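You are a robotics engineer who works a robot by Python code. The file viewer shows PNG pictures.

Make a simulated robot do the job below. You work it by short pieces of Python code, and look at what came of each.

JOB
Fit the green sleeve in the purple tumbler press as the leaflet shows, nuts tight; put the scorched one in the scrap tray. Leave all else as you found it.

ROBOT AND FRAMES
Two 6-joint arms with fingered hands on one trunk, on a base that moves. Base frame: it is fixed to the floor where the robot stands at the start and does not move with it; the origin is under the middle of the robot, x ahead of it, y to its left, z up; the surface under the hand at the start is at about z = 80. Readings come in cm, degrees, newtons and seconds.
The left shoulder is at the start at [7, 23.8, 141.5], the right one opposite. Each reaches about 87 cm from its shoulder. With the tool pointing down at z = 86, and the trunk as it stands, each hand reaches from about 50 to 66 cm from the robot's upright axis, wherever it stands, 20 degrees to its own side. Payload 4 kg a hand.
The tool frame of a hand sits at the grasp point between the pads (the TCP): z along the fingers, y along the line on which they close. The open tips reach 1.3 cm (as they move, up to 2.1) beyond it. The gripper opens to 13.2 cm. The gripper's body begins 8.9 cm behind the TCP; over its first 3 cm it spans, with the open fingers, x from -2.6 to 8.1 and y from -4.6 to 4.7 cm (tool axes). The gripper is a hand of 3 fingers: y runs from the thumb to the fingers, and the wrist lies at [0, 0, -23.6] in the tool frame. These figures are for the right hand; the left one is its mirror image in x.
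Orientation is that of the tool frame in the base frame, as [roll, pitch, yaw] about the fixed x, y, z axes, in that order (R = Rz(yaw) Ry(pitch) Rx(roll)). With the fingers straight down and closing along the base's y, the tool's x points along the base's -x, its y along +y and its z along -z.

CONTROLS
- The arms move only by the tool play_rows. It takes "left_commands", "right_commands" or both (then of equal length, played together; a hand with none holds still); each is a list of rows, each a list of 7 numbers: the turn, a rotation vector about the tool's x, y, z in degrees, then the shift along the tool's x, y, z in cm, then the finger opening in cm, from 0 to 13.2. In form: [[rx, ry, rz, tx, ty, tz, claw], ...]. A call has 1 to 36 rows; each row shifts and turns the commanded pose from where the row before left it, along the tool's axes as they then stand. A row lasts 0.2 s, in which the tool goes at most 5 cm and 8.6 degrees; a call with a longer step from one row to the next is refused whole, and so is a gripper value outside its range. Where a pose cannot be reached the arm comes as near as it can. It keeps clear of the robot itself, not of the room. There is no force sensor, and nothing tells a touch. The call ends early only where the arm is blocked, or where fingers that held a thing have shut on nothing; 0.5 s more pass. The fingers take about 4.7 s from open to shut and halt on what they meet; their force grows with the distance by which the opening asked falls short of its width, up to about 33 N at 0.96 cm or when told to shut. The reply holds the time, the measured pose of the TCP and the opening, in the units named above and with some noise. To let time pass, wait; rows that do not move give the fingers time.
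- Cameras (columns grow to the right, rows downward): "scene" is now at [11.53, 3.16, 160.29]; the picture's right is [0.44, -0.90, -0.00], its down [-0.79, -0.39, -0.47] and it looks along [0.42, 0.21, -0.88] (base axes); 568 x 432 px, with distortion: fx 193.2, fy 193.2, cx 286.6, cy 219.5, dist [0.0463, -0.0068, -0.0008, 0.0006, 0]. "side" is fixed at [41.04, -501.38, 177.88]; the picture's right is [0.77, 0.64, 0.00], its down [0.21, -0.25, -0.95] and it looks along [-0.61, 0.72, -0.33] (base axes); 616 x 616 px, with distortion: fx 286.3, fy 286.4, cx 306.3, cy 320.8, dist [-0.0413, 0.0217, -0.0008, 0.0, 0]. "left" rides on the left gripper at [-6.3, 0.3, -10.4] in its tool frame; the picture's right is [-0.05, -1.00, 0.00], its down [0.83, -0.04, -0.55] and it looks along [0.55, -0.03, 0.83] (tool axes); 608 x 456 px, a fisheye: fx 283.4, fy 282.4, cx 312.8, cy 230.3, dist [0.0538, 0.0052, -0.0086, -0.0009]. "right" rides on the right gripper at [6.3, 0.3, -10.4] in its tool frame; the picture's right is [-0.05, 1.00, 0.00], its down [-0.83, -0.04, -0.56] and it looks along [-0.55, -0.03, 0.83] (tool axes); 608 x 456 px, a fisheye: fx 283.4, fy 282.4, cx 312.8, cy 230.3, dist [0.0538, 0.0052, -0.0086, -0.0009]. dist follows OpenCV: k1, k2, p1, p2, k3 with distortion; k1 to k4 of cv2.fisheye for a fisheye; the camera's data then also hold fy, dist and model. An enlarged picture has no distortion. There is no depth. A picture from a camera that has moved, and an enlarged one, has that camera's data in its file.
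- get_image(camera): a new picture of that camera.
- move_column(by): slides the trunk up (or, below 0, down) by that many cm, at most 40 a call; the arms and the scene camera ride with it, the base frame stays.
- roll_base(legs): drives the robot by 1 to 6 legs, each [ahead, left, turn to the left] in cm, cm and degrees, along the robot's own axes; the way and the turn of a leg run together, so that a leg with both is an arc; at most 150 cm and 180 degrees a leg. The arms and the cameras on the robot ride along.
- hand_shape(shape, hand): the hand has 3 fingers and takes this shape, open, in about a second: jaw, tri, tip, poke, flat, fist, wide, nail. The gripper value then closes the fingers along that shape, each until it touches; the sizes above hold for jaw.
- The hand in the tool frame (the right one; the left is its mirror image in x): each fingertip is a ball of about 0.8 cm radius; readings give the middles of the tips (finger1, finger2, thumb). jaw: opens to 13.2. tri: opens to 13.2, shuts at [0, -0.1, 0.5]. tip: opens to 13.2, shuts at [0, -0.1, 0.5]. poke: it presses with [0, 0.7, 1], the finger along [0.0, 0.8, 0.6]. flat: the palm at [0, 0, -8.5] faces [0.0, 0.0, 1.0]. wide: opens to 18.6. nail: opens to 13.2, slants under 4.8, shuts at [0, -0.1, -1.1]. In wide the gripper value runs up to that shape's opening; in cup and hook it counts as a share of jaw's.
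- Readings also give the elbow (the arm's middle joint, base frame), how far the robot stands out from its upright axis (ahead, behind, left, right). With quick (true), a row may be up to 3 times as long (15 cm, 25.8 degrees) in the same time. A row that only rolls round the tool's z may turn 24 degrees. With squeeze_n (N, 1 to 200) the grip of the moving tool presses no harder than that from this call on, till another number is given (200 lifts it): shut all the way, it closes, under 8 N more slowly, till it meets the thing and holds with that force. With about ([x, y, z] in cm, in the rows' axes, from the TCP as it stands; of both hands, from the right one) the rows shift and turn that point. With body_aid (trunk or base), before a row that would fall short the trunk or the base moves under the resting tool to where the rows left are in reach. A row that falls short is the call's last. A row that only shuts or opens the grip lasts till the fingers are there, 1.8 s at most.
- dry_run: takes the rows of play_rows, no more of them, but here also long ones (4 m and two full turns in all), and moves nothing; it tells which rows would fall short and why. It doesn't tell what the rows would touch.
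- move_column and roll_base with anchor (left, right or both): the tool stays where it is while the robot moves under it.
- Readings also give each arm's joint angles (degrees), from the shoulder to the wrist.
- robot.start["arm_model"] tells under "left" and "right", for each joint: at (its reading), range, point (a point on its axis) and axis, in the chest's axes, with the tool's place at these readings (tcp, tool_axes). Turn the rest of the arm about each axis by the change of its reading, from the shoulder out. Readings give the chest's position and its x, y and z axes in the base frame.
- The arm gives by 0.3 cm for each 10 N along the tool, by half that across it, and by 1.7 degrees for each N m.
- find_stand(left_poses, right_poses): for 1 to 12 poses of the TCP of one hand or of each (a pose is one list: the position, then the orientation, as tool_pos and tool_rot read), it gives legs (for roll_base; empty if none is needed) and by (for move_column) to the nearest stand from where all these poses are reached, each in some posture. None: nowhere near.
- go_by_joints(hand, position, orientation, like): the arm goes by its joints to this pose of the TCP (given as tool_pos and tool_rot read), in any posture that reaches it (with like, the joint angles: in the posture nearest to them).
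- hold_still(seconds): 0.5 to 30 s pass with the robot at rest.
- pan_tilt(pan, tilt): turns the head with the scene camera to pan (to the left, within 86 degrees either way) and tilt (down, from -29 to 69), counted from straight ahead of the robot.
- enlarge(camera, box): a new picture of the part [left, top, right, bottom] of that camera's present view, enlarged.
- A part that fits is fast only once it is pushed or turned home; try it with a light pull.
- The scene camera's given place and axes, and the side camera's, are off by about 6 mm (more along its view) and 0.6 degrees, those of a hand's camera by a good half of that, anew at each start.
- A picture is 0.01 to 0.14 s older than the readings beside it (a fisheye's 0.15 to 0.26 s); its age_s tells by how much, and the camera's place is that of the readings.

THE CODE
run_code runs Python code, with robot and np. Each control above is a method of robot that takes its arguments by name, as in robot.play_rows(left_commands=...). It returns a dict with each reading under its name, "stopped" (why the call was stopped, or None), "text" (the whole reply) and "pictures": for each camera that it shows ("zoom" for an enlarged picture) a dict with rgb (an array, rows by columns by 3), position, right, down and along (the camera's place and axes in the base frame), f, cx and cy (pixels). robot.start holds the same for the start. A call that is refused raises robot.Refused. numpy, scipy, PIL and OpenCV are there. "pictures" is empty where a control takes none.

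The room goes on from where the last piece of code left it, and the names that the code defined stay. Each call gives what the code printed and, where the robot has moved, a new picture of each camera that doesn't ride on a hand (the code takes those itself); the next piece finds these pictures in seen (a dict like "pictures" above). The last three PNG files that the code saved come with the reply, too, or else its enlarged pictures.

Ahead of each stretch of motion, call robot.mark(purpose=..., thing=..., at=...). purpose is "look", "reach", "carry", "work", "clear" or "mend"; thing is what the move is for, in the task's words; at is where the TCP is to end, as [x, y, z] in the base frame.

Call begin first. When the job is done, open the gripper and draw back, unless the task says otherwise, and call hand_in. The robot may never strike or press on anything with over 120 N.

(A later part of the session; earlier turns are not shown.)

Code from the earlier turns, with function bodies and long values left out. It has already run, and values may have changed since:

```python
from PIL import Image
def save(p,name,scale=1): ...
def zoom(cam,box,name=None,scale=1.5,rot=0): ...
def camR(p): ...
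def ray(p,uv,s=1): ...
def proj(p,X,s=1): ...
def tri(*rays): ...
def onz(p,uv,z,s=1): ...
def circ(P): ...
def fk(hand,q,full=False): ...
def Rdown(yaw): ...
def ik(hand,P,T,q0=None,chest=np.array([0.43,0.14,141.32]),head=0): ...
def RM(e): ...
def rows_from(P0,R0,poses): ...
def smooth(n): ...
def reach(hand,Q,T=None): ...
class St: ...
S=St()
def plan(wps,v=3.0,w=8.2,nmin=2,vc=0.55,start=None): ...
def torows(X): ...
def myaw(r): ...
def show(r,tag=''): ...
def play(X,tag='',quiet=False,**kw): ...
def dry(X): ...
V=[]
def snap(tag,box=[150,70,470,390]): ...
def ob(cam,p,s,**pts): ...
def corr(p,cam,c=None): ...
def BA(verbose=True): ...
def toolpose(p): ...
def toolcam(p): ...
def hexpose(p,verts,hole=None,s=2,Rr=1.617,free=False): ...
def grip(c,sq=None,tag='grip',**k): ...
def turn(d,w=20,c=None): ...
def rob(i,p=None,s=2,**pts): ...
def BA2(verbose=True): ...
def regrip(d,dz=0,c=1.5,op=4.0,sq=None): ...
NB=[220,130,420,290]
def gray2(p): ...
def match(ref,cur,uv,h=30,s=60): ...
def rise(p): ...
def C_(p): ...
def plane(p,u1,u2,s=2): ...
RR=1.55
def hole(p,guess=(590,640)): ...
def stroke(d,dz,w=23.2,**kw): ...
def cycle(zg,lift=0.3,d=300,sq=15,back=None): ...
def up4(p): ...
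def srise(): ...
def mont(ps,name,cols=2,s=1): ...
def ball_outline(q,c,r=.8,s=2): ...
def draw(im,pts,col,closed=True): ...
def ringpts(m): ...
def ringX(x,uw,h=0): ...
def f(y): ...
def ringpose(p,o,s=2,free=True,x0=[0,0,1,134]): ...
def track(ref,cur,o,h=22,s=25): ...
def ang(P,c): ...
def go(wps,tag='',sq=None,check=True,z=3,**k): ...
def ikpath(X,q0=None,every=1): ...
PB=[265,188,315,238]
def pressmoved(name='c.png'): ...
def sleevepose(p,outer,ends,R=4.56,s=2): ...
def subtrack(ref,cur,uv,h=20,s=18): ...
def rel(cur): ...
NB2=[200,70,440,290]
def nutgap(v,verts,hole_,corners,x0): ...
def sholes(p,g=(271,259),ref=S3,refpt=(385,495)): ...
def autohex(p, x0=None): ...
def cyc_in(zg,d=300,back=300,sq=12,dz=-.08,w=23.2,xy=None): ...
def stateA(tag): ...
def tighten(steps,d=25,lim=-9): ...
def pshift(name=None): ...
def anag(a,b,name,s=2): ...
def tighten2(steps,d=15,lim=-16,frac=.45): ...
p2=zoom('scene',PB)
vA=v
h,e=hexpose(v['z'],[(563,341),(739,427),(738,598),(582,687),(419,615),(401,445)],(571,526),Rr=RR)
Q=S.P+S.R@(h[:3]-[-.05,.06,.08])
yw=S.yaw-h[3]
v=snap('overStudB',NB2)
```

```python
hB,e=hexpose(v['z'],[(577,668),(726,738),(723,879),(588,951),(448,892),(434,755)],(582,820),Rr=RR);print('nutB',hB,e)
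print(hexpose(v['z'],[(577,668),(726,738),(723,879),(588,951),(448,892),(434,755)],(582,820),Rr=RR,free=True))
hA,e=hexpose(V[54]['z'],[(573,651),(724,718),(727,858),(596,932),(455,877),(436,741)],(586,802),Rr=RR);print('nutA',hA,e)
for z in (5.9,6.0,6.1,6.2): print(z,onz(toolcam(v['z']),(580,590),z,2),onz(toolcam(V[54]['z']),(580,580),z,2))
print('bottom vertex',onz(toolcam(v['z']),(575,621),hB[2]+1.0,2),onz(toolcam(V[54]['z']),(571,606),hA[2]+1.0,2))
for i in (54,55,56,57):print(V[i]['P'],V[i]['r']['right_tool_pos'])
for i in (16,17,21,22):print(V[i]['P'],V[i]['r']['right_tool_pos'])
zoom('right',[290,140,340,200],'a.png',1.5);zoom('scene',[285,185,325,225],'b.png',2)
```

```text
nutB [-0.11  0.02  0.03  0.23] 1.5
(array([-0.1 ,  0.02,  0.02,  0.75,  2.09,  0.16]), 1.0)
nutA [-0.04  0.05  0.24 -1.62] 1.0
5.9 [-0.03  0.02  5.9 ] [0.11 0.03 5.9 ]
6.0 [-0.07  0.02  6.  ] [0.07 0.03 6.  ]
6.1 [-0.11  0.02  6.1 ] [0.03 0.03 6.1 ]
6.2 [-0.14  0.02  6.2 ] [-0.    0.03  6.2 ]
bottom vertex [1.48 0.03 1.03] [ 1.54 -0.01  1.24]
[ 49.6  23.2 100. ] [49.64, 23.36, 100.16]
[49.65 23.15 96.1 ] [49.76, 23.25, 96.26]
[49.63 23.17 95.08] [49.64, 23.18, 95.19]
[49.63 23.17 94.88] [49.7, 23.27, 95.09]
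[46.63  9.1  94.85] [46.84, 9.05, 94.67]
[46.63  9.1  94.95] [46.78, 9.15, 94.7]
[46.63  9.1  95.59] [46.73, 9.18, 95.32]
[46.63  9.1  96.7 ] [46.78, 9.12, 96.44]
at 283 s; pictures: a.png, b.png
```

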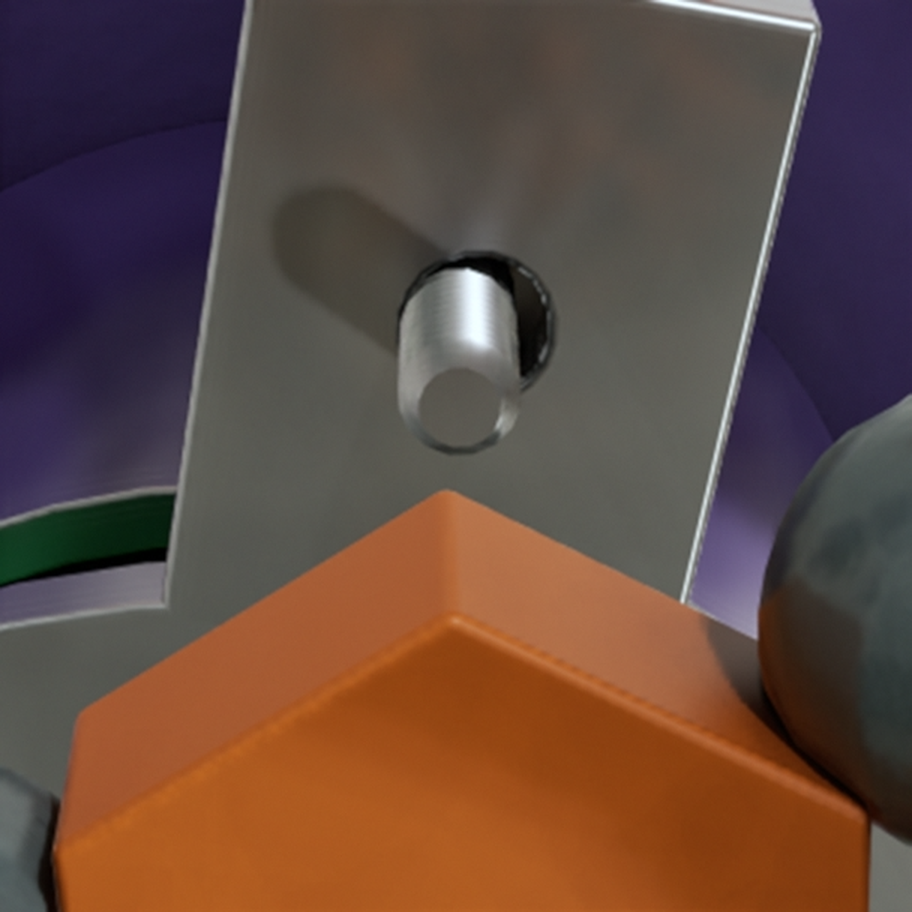

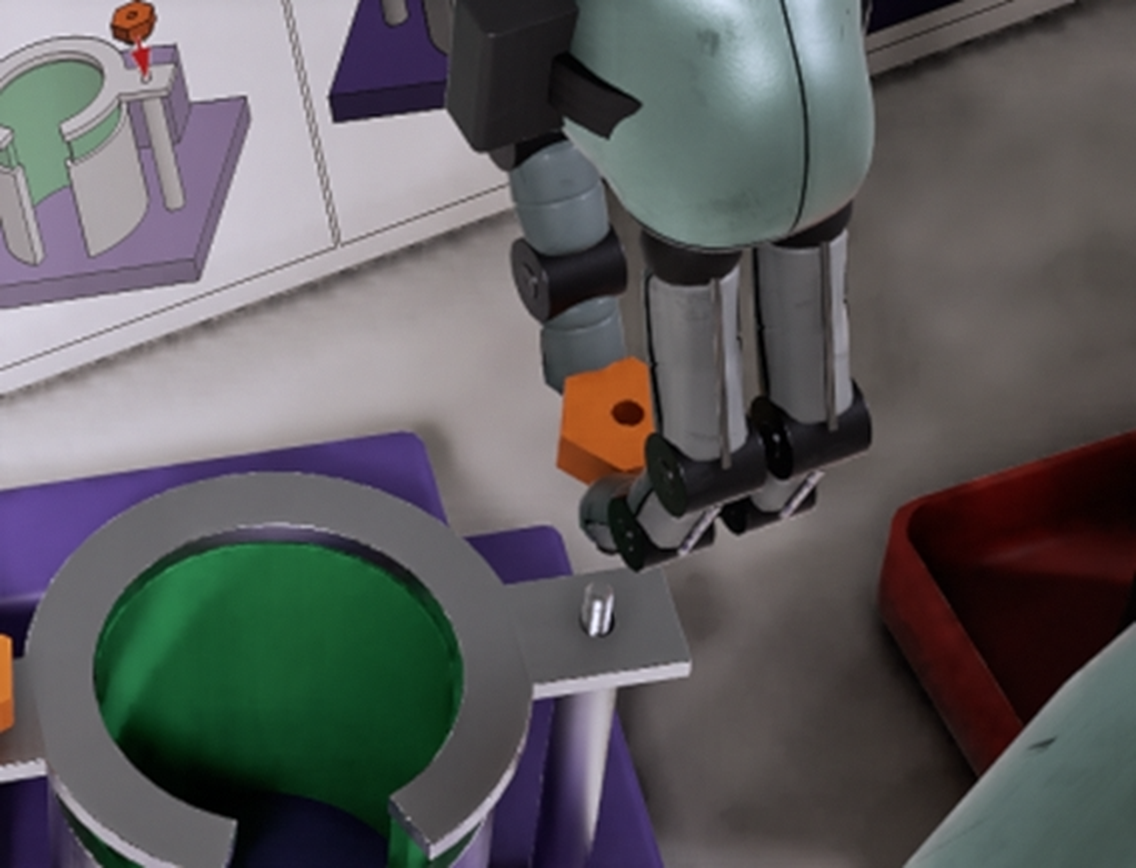

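```python
go([[46.67,9.03,96.0,90.7,1.5]],'overB2',v=1.3)
v=snap('overStudB2',NB2);mont([v['z'],V[55]['z']],'a.png',2,1.3);zoom('scene',[292,197,318,223],'b.png',2)
v2=snap('overStudB2n',NB);print(autohex(v2['z']));mont([v2['z'],V[22]['z']],'c.png',2,1.3)
```

```text
overB2 t 284.1 cmd [46.67  9.03 96.  ] 90.7 | pos [46.66, 9.2, 95.87] yaw 90.5 tilt [-0.2  0.1] open 2.33 tips [[1.23, 1.97, 0.54], [-1.15, 1.87, 0.48], [0.01, -2.05, 0.27]] q [-5.5, 51.2, 0.0, 80.5, 52.5, -78.6, -161.3] 
(array([-0.06,  0.01, -0.07, -0.34]), np.float64(10.3))
at 284 s; pictures: scene, side, a.png, b.png, c.png
```

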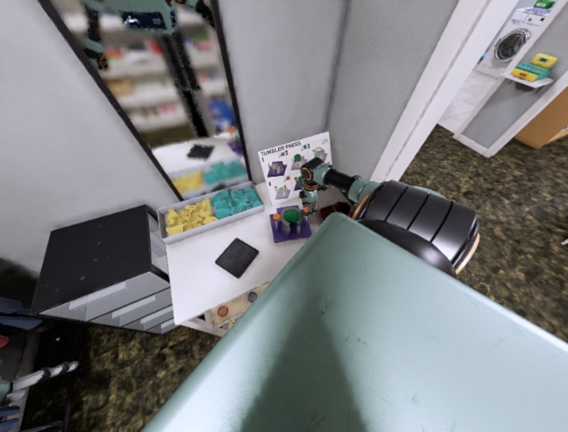

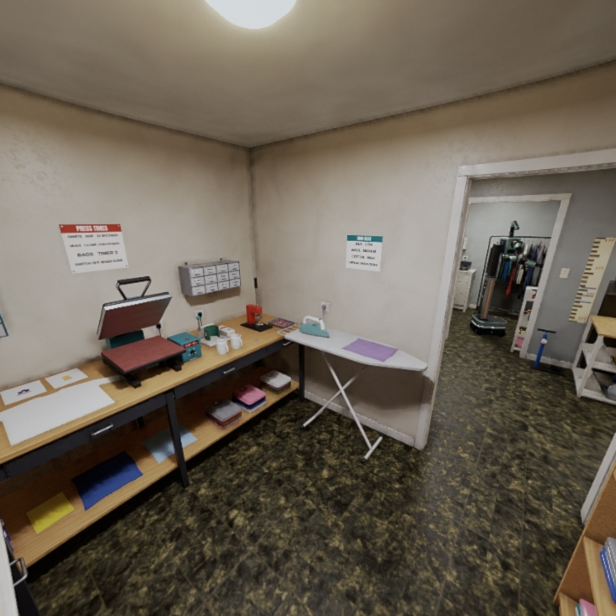

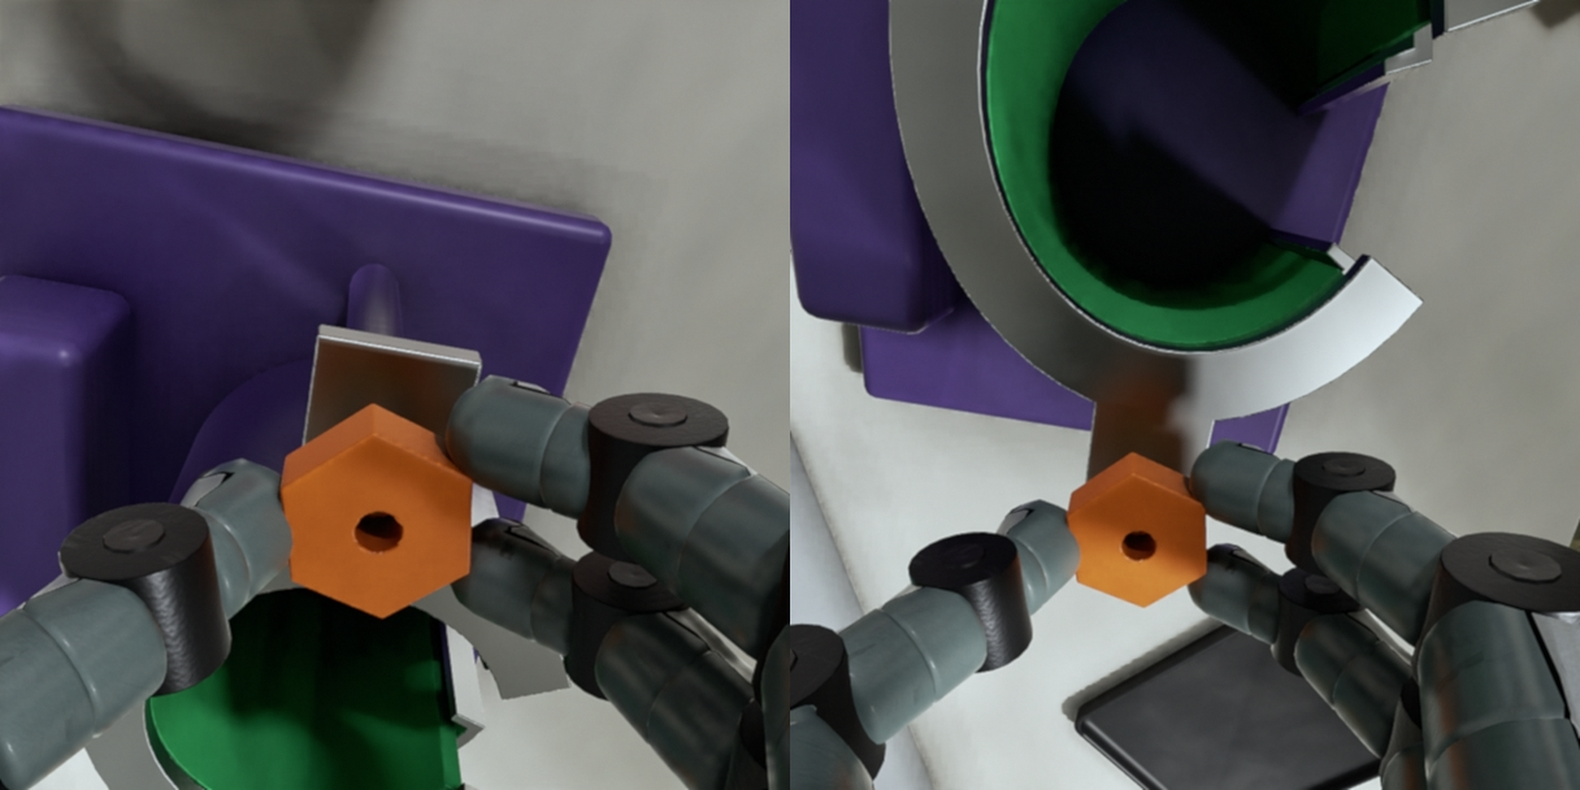

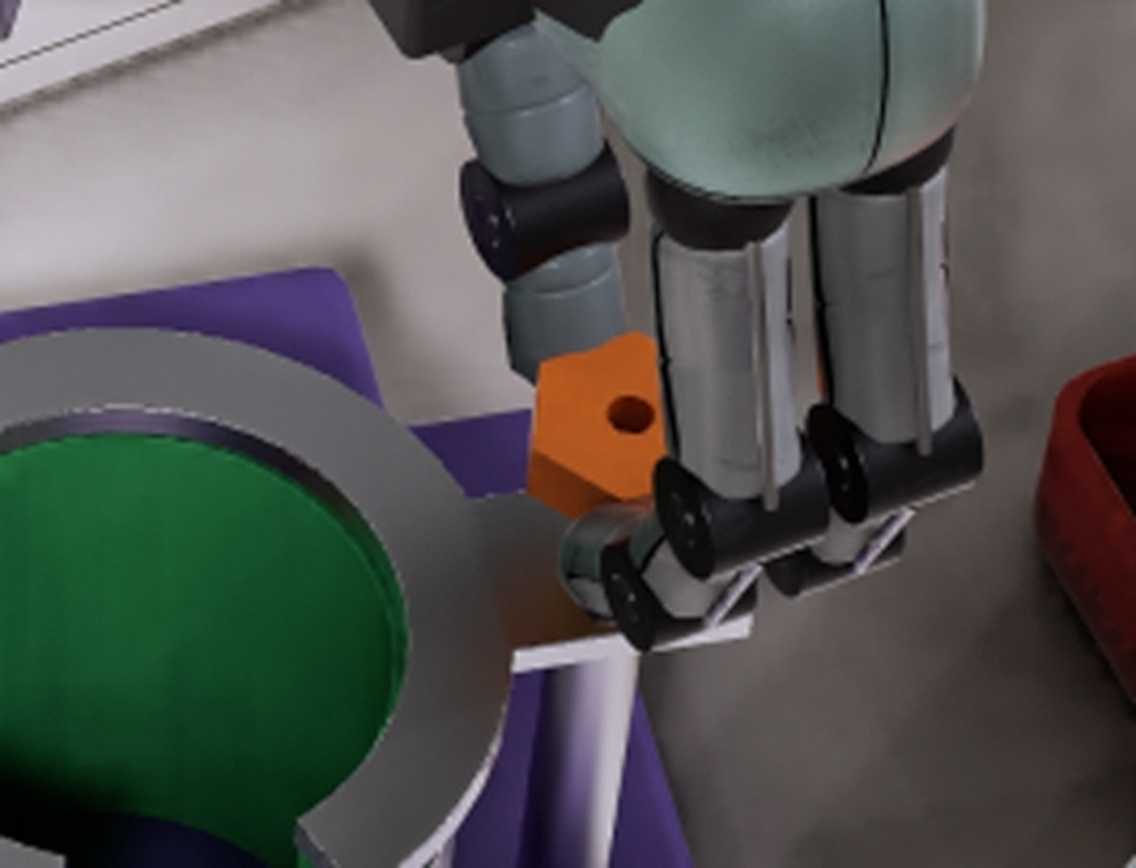

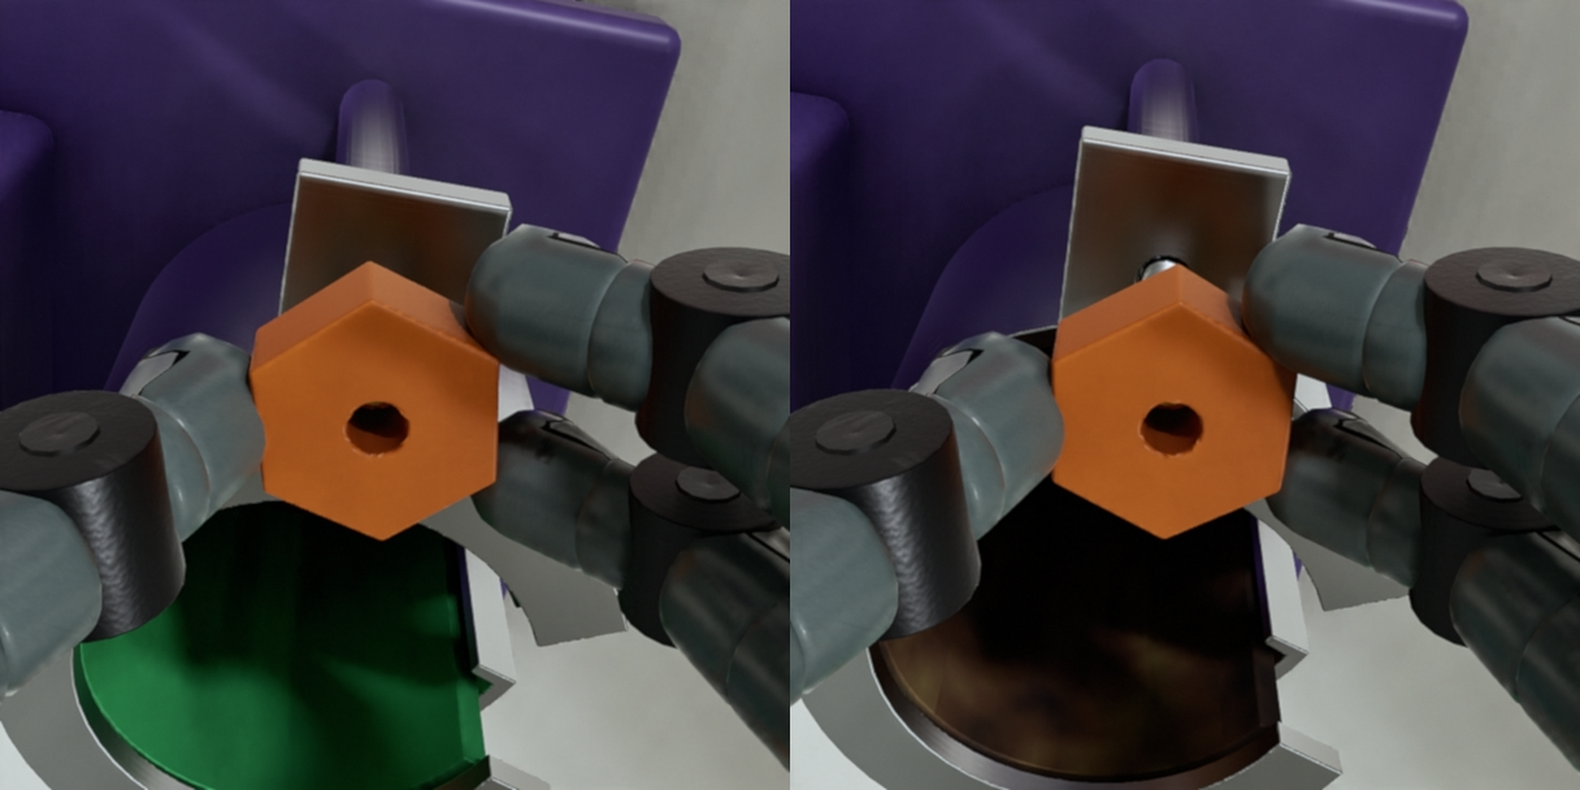

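```python
va=[x for x in V if x['tag']=='overStudB'][0]
def crop(p,c,r=40,s=8):
    im=Image.fromarray(p['rgb']).resize((1216,1216),Image.LANCZOS).crop((c[0]-r,c[1]-r,c[0]+r,c[1]+r)).resize((2*r*s,2*r*s),Image.BICUBIC);a=np.array(im);a[r*s,::4]=[255,0,0];a[::4,r*s]=[255,0,0];return a
mont([crop(va['z'],(508,419)),crop(va['z'],(707,455)),crop(v['z'],(491,515)),crop(v['z'],(739,560))],'a.png',2,1)
for z in (7.0,7.1,7.2):
    a,b=onz(toolcam(va['z']),(508,419),z,2),onz(toolcam(va['z']),(707,455),z,2);s=onz(toolcam(va['z']),(580,590),z-1.15,2)
    c,d=onz(toolcam(v['z']),(491,515),z-4,2),onz(toolcam(v['z']),(739,560),z-4,2)
    print(z,np.linalg.norm(a-b).round(3),np.linalg.norm(c-d).round(3),s+(c+d-a-b)/2)
```

```text
7.0 2.715 2.712 [-0.07  0.01  1.85]
7.1 2.731 2.733 [-0.12  0.01  1.95]
7.2 2.747 2.754 [-0.16  0.01  2.05]
at 284 s; pictures: a.png
```

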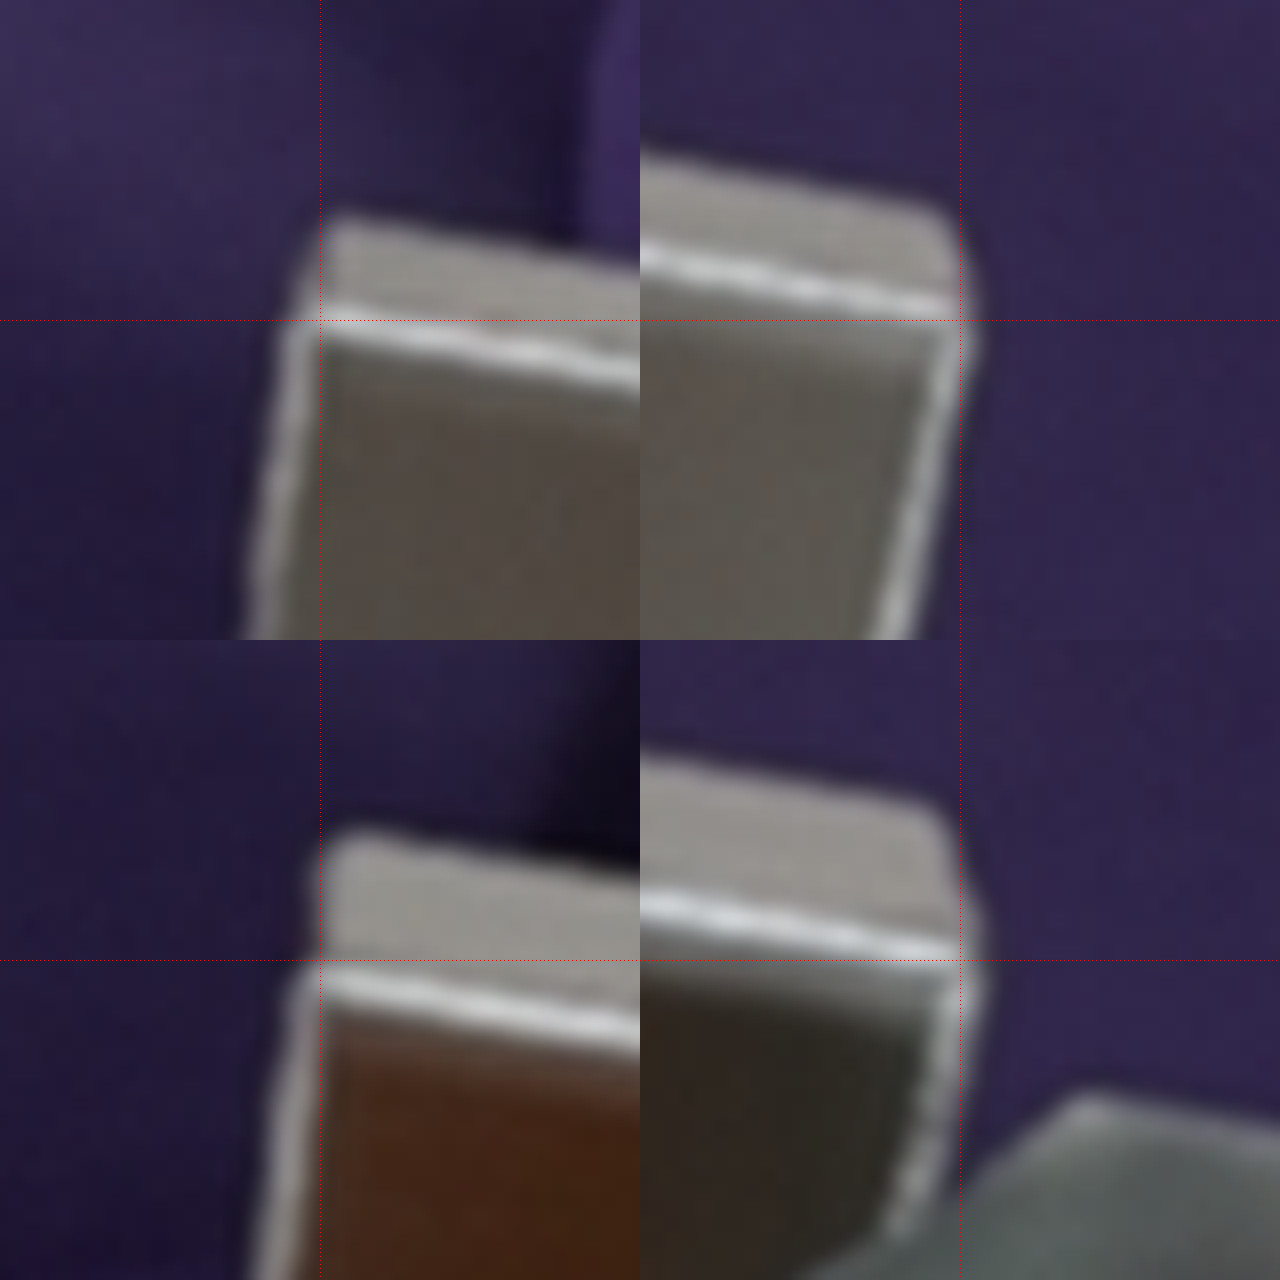

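```python
go([[46.67,9.04,95.08,90.7,1.5]],'onB',v=.3)
v=snap('onStudB',NB);print(autohex(v['z']));mont([v['z'],V[21]['z']],'a.png',2,1.3)
```

```text
onB t 285.6 cmd [46.67  9.04 95.08] 90.7 | pos [46.6, 9.06, 95.04] yaw 90.5 tilt [-0.2  0.1] open 2.37 tips [[1.21, 1.69, 0.55], [-1.15, 1.87, 0.48], [0.0, -2.02, 0.44]] q [-5.0, 49.9, 0.0, 79.1, 51.3, -78.0, -162.3] 
(array([-0.12, -0.01, -0.03,  0.66]), np.float64(9.0))
at 287 s; pictures: scene, side, a.png
```

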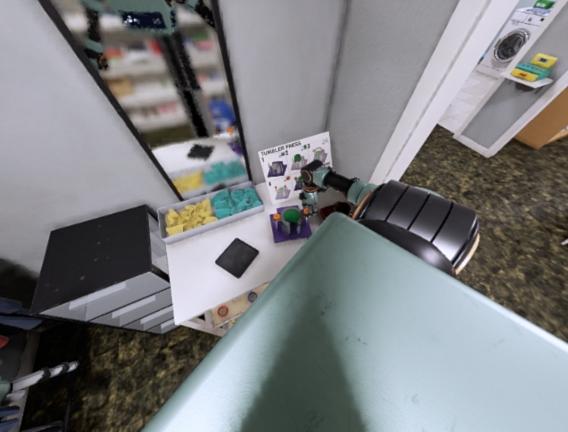

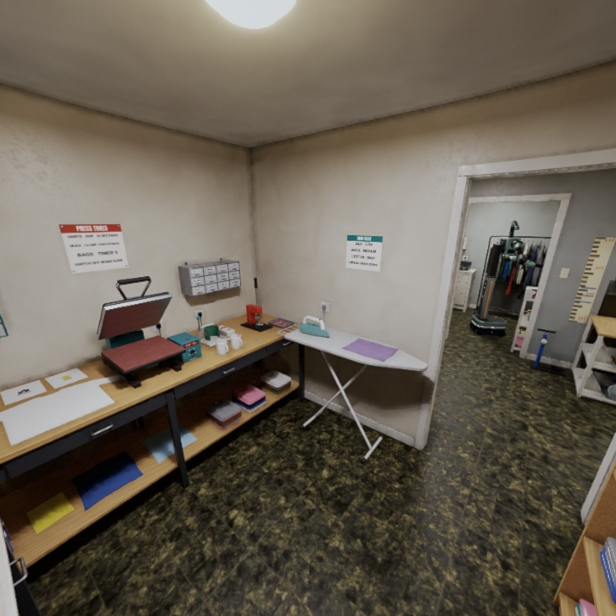

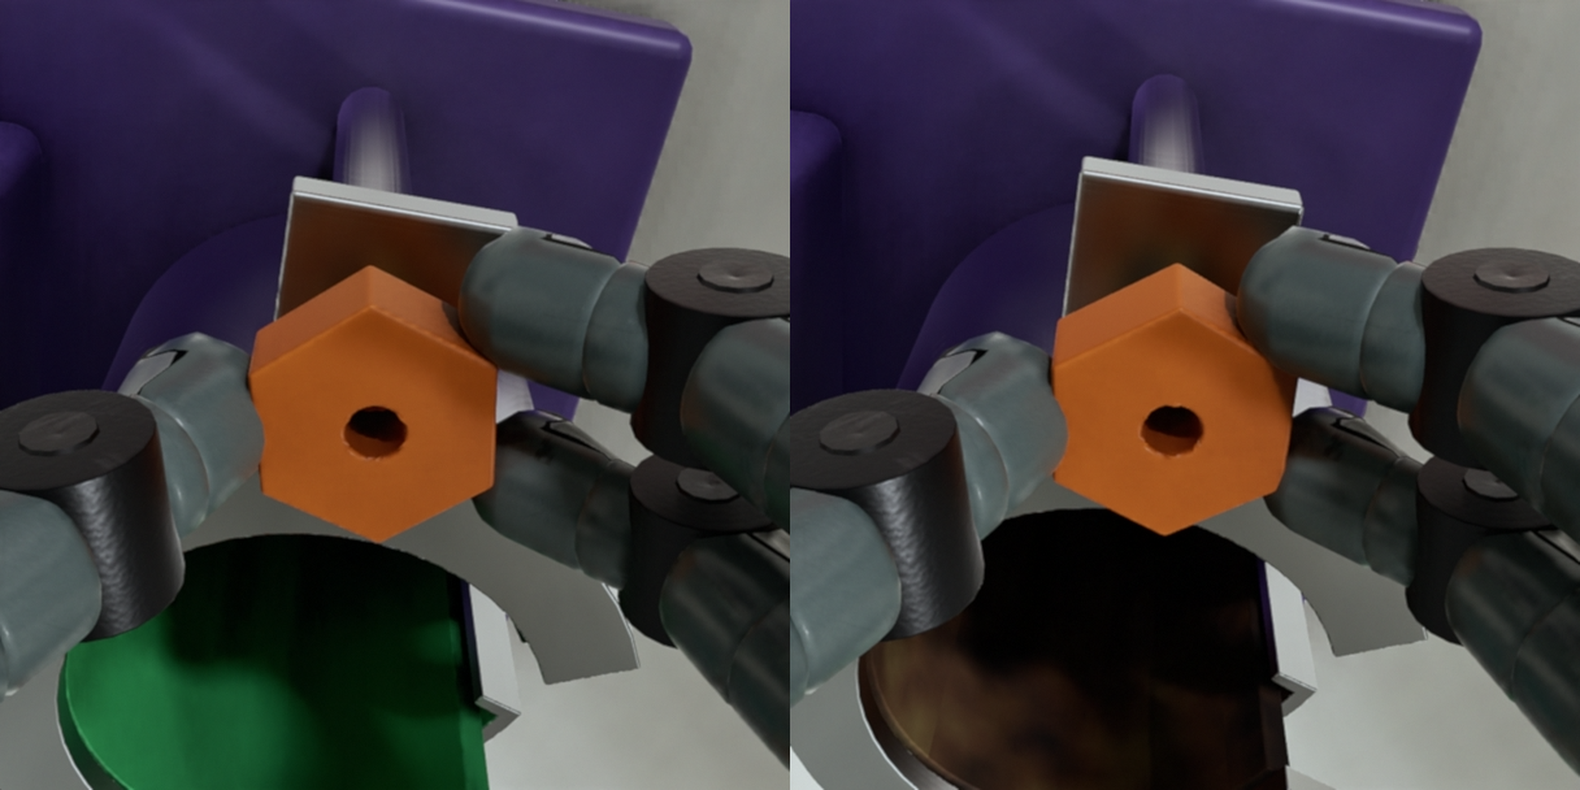

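```python
robot.mark(purpose='work',thing='right nut, screw on',at=[46.67,9.04,94.9])
X=plan([[*S.P,S.yaw-300,S.c]],w=16);X[:,2]+=-.18*(X[:,3]-S.yaw)/-300
play(np.vstack([X]+[X[-1]]*2),'in300',squeeze_n=10)
v1=snap('Bin300',NB);print(autohex(v1['z']));s1=zoom('scene',[292,197,318,223])
go([[*S.P[:2],95.4,S.yaw,S.c]],'pull',v=.3,z=2)
v2=snap('Bpull',NB);print(autohex(v2['z']));s2=zoom('scene',[292,197,318,223])
mont([v1['z'],v2['z']],'a.png',2,1.3);anag(s1,s2,'b.png')
```

```text
in300 t 292.0 cmd [46.67  9.04 94.9 ] -209.3 | pos [46.83, 9.2, 94.91] yaw -209.4 tilt [-0.13  0.19] open 2.2 tips [[1.31, 1.71, 0.47], [-1.23, 1.8, 0.52], [0.0, -2.02, 0.44]] q [-4.7, 49.6, 0.0, 78.7, 51.1, -78.1, 137.4] 
(array([-0.2 , -0.05,  0.09,  0.74]), np.float64(10.2))
pull t 293.5 cmd [46.67  9.04 95.4 ] -209.3 | pos [46.72, 9.22, 95.0] yaw -209.5 tilt [-0.35  0.2 ] open 2.11 tips [[1.16, 1.75, 0.55], [-1.23, 1.8, 0.52], [0.0, -2.02, 0.44]] q [-5.0, 50.0, 0.0, 79.3, 51.5, -78.2, 137.7] 
(array([-0.21, -0.06,  0.23,  0.7 ]), np.float64(10.0))
at 294 s; pictures: scene, side, a.png, b.png
```

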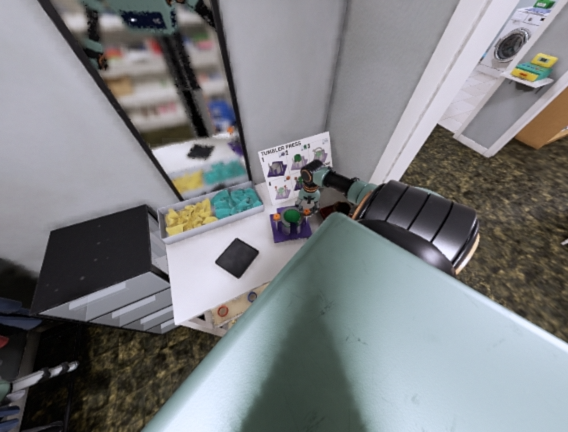

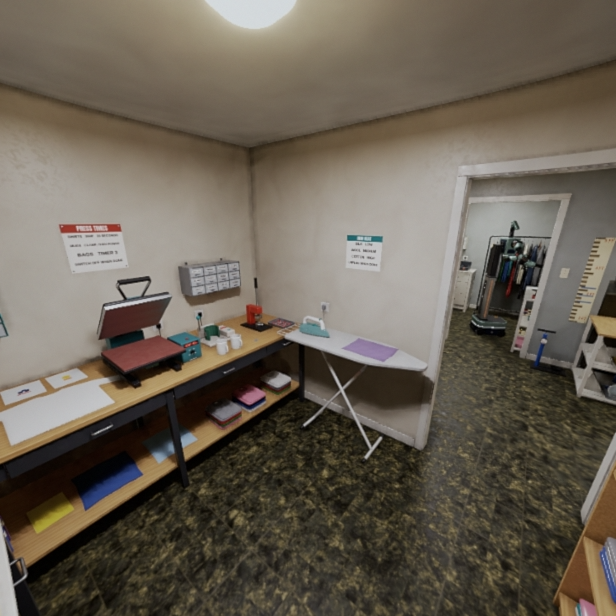

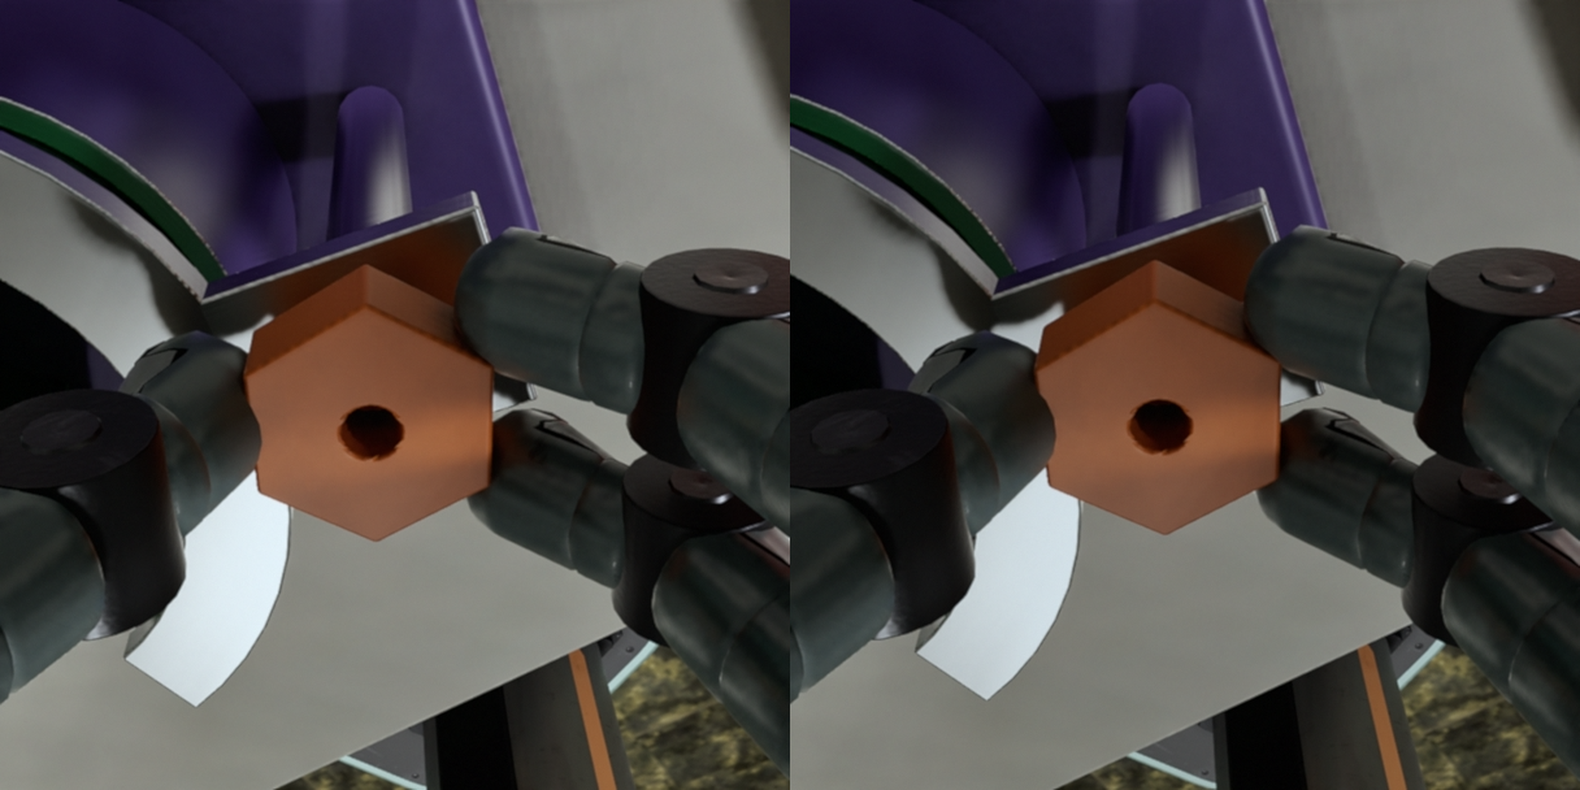

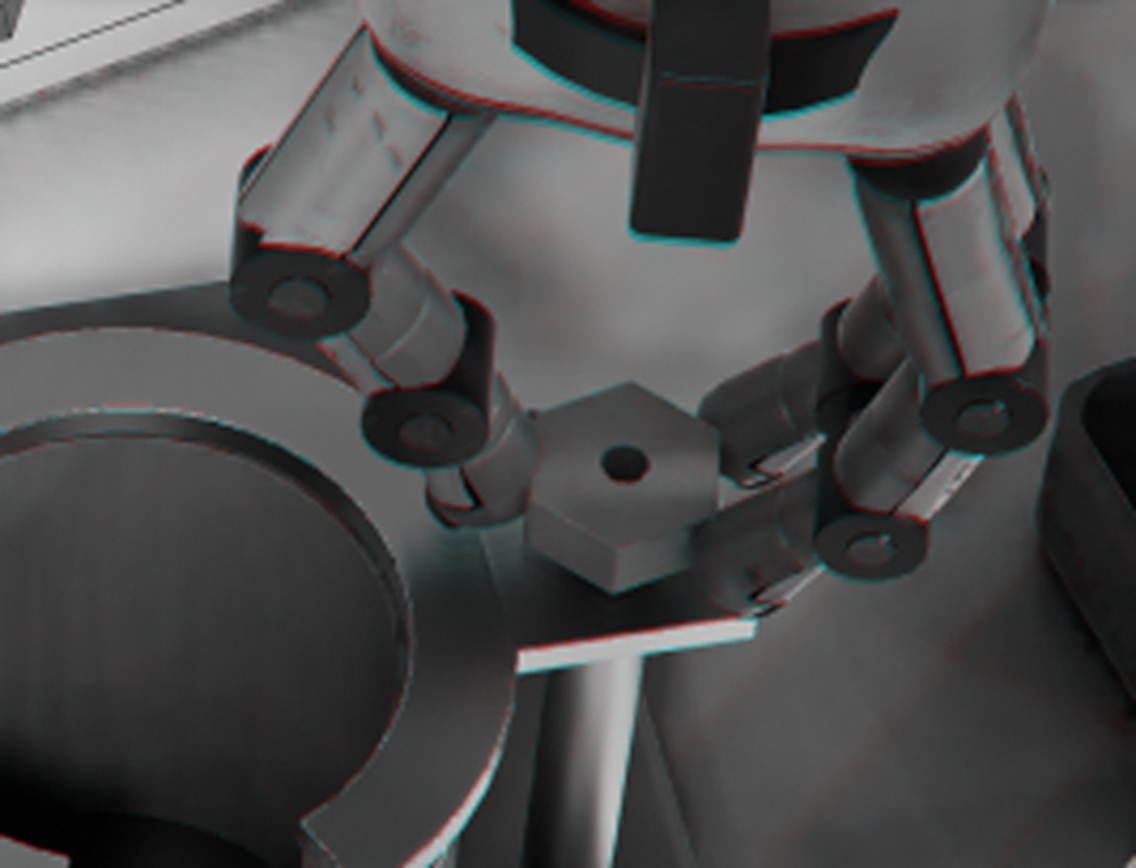

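```python
robot.mark(purpose='work',thing='right nut, screw on',at=[46.64,9.1,94.85])
cyc_in(95.05,xy=(46.64,9.1))
v1=snap('Bin600',NB);h=autohex(v1['z']);print(h)
assert abs(h[0][3])<7 and np.abs(h[0][:2]).max()<.3
cyc_in(94.97,back=300-h[0][3]*.7,d=300-h[0][3]*.7)
v2=snap('Bin900',NB);h=autohex(v2['z']);print(h)
mont([v1['z'],v2['z']],'a.png',2,1.3);s3=zoom('scene',[292,197,318,223]);anag(s1,s3,'b.png')
```

```text
in t 304.2 cmd [46.64  9.1  94.97] -209.3 | pos [46.63, 9.06, 94.91] yaw -209.4 tilt [0.06 0.31] open 2.12 tips [[1.16, 1.69, 0.5], [-1.25, 1.86, 0.54], [-0.02, -1.89, 0.4]] q [-4.9, 49.6, 0.0, 79.0, 50.9, -77.8, 137.4] 
(array([-0.23, -0.01,  0.08,  1.44]), np.float64(10.3))
in t 314.7 cmd [46.64  9.1  94.89] -209.3 | pos [46.75, 9.19, 94.79] yaw -209.3 tilt [-0. -0.] open 2.35 tips [[1.21, 1.82, 0.39], [-1.25, 1.86, 0.54], [-0.02, -1.89, 0.4]] q [-4.7, 49.3, 0.0, 78.6, 50.5, -77.9, 137.3] 
(array([-0.22,  0.01,  0.04,  0.36]), np.float64(10.0))
at 315 s; pictures: scene, side, a.png, b.png
```

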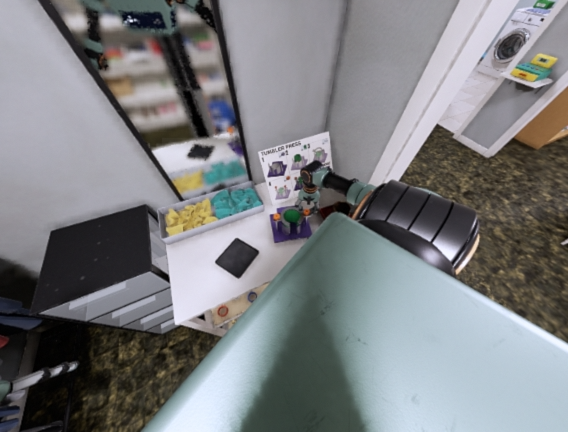

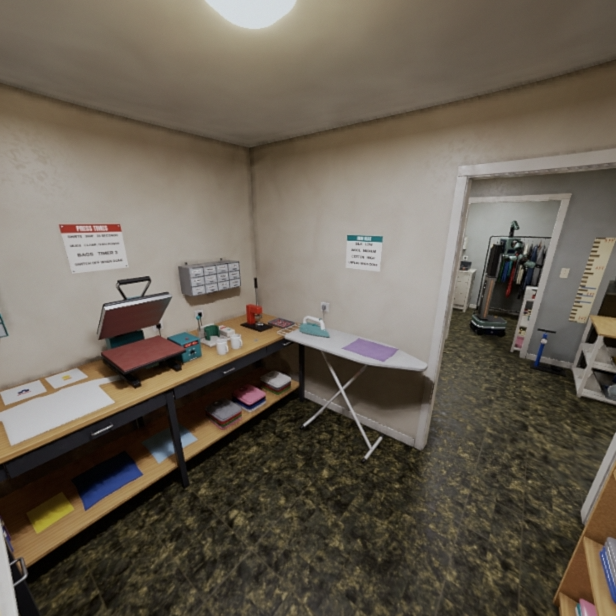

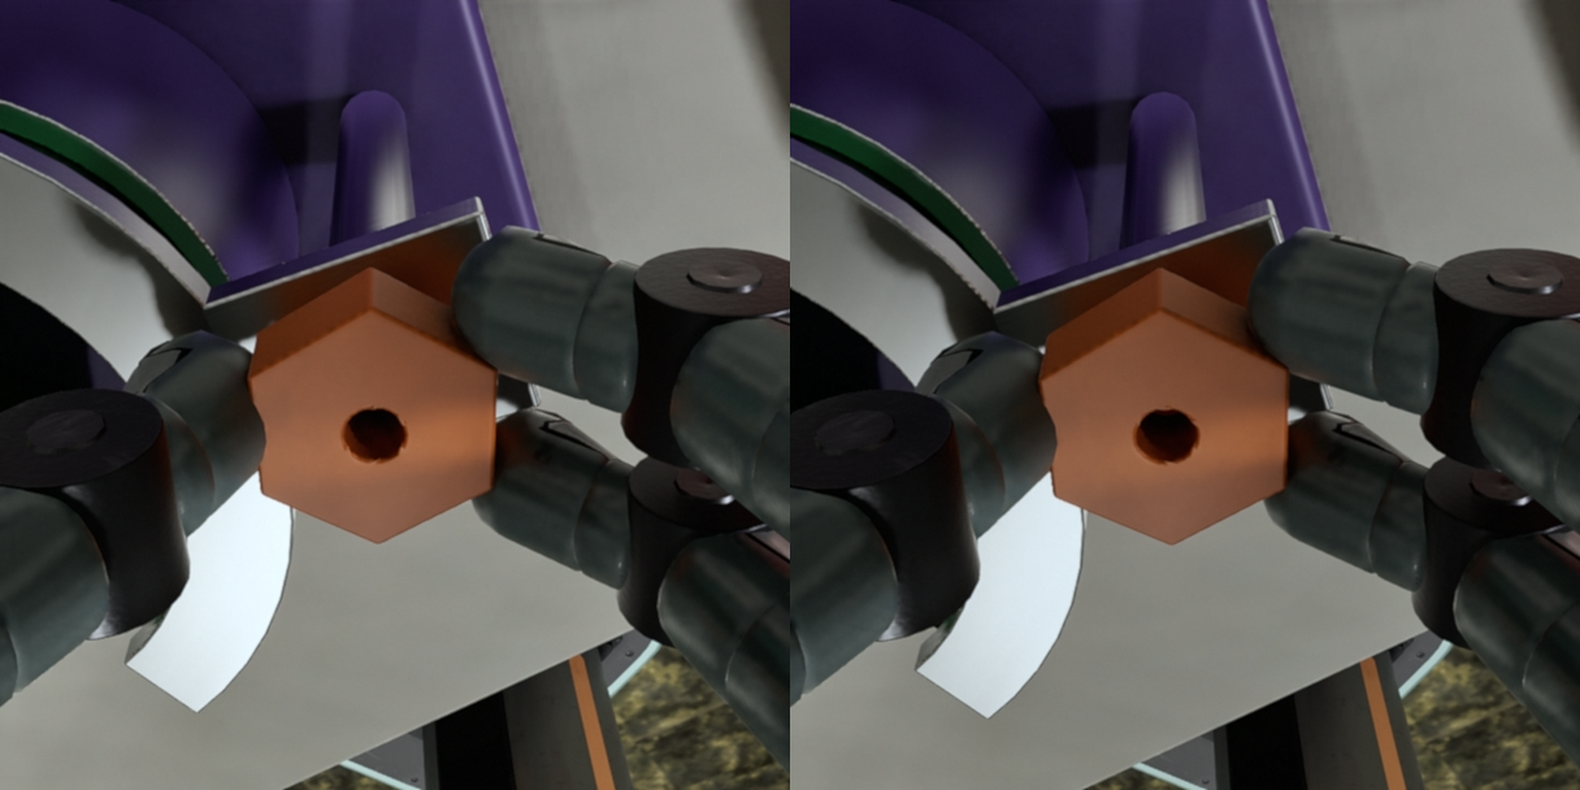

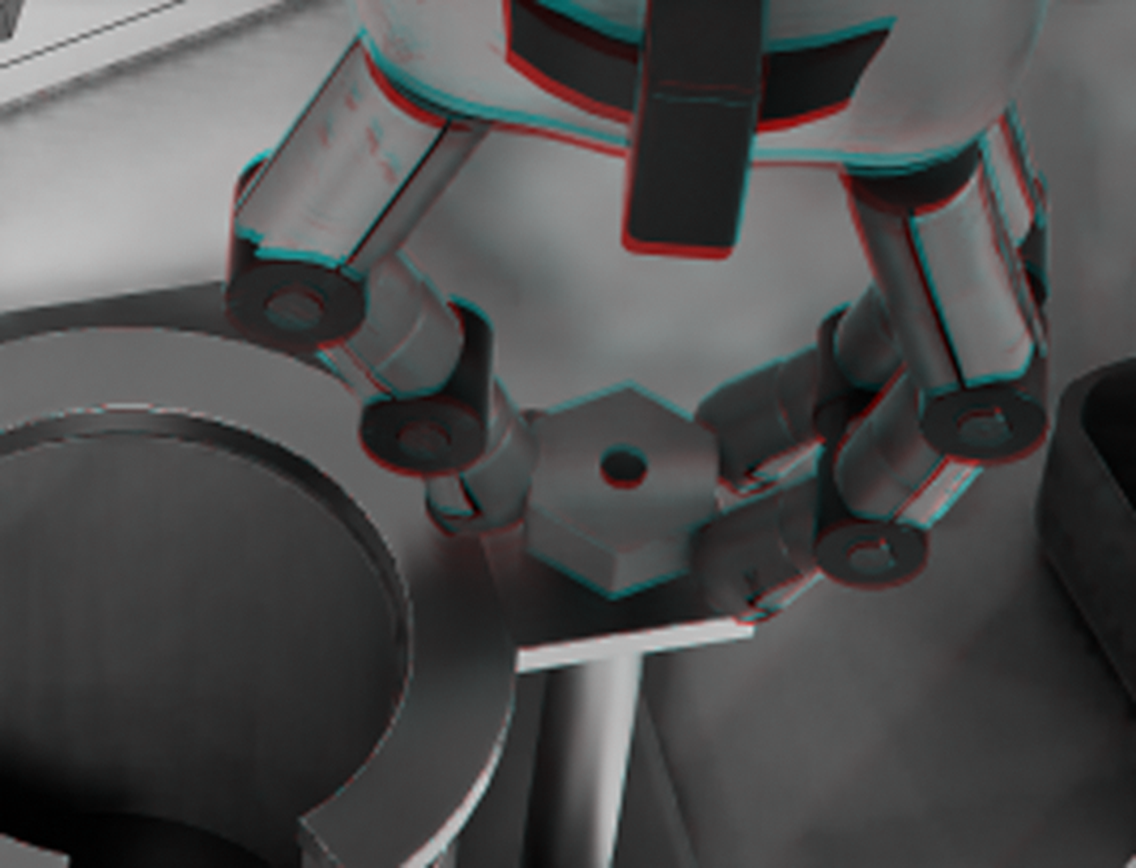

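```python
cyc_in(94.88)
v1=snap('Bin1200',NB);h=autohex(v1['z']);print(h)
assert abs(h[0][3])<7 and np.abs(h[0][:2]).max()<.35
cyc_in(94.8,back=300-h[0][3]*.7,d=230-h[0][3]*.7,sq=28,dz=-.06)
v2=snap('Bin1430',NB);h=autohex(v2['z']);print(h)
mont([v1['z'],v2['z']],'a.png',2,1.3);p3=zoom('scene',PB);anag(p2,p3,'b.png')
```

```text
in t 324.5 cmd [46.64  9.1  94.8 ] -209.3 | pos [46.74, 9.08, 94.56] yaw -209.1 tilt [0.05 0.09] open 2.36 tips [[1.16, 1.66, 0.63], [-1.14, 1.88, 0.38], [-0.01, -1.98, 0.28]] q [-4.6, 49.2, 0.0, 78.5, 50.5, -77.8, 136.9] 
(array([-0.23, -0.03,  0.05,  0.8 ]), np.float64(10.2))
in t 334.4 cmd [46.64  9.1  94.74] -139.3 | pos [46.68, 9.3, 94.61] yaw -139.2 tilt [-0.12  0.29] open 2.25 tips [[1.1, 1.71, 0.43], [-1.17, 1.87, 0.36], [-0.03, -1.81, 0.3]] q [-4.6, 49.0, 0.0, 78.4, 50.5, -77.8, 67.1] 
(array([-0.22,  0.04, -0.06,  1.29]), np.float64(10.6))
at 335 s; pictures: scene, side, a.png, b.png
```

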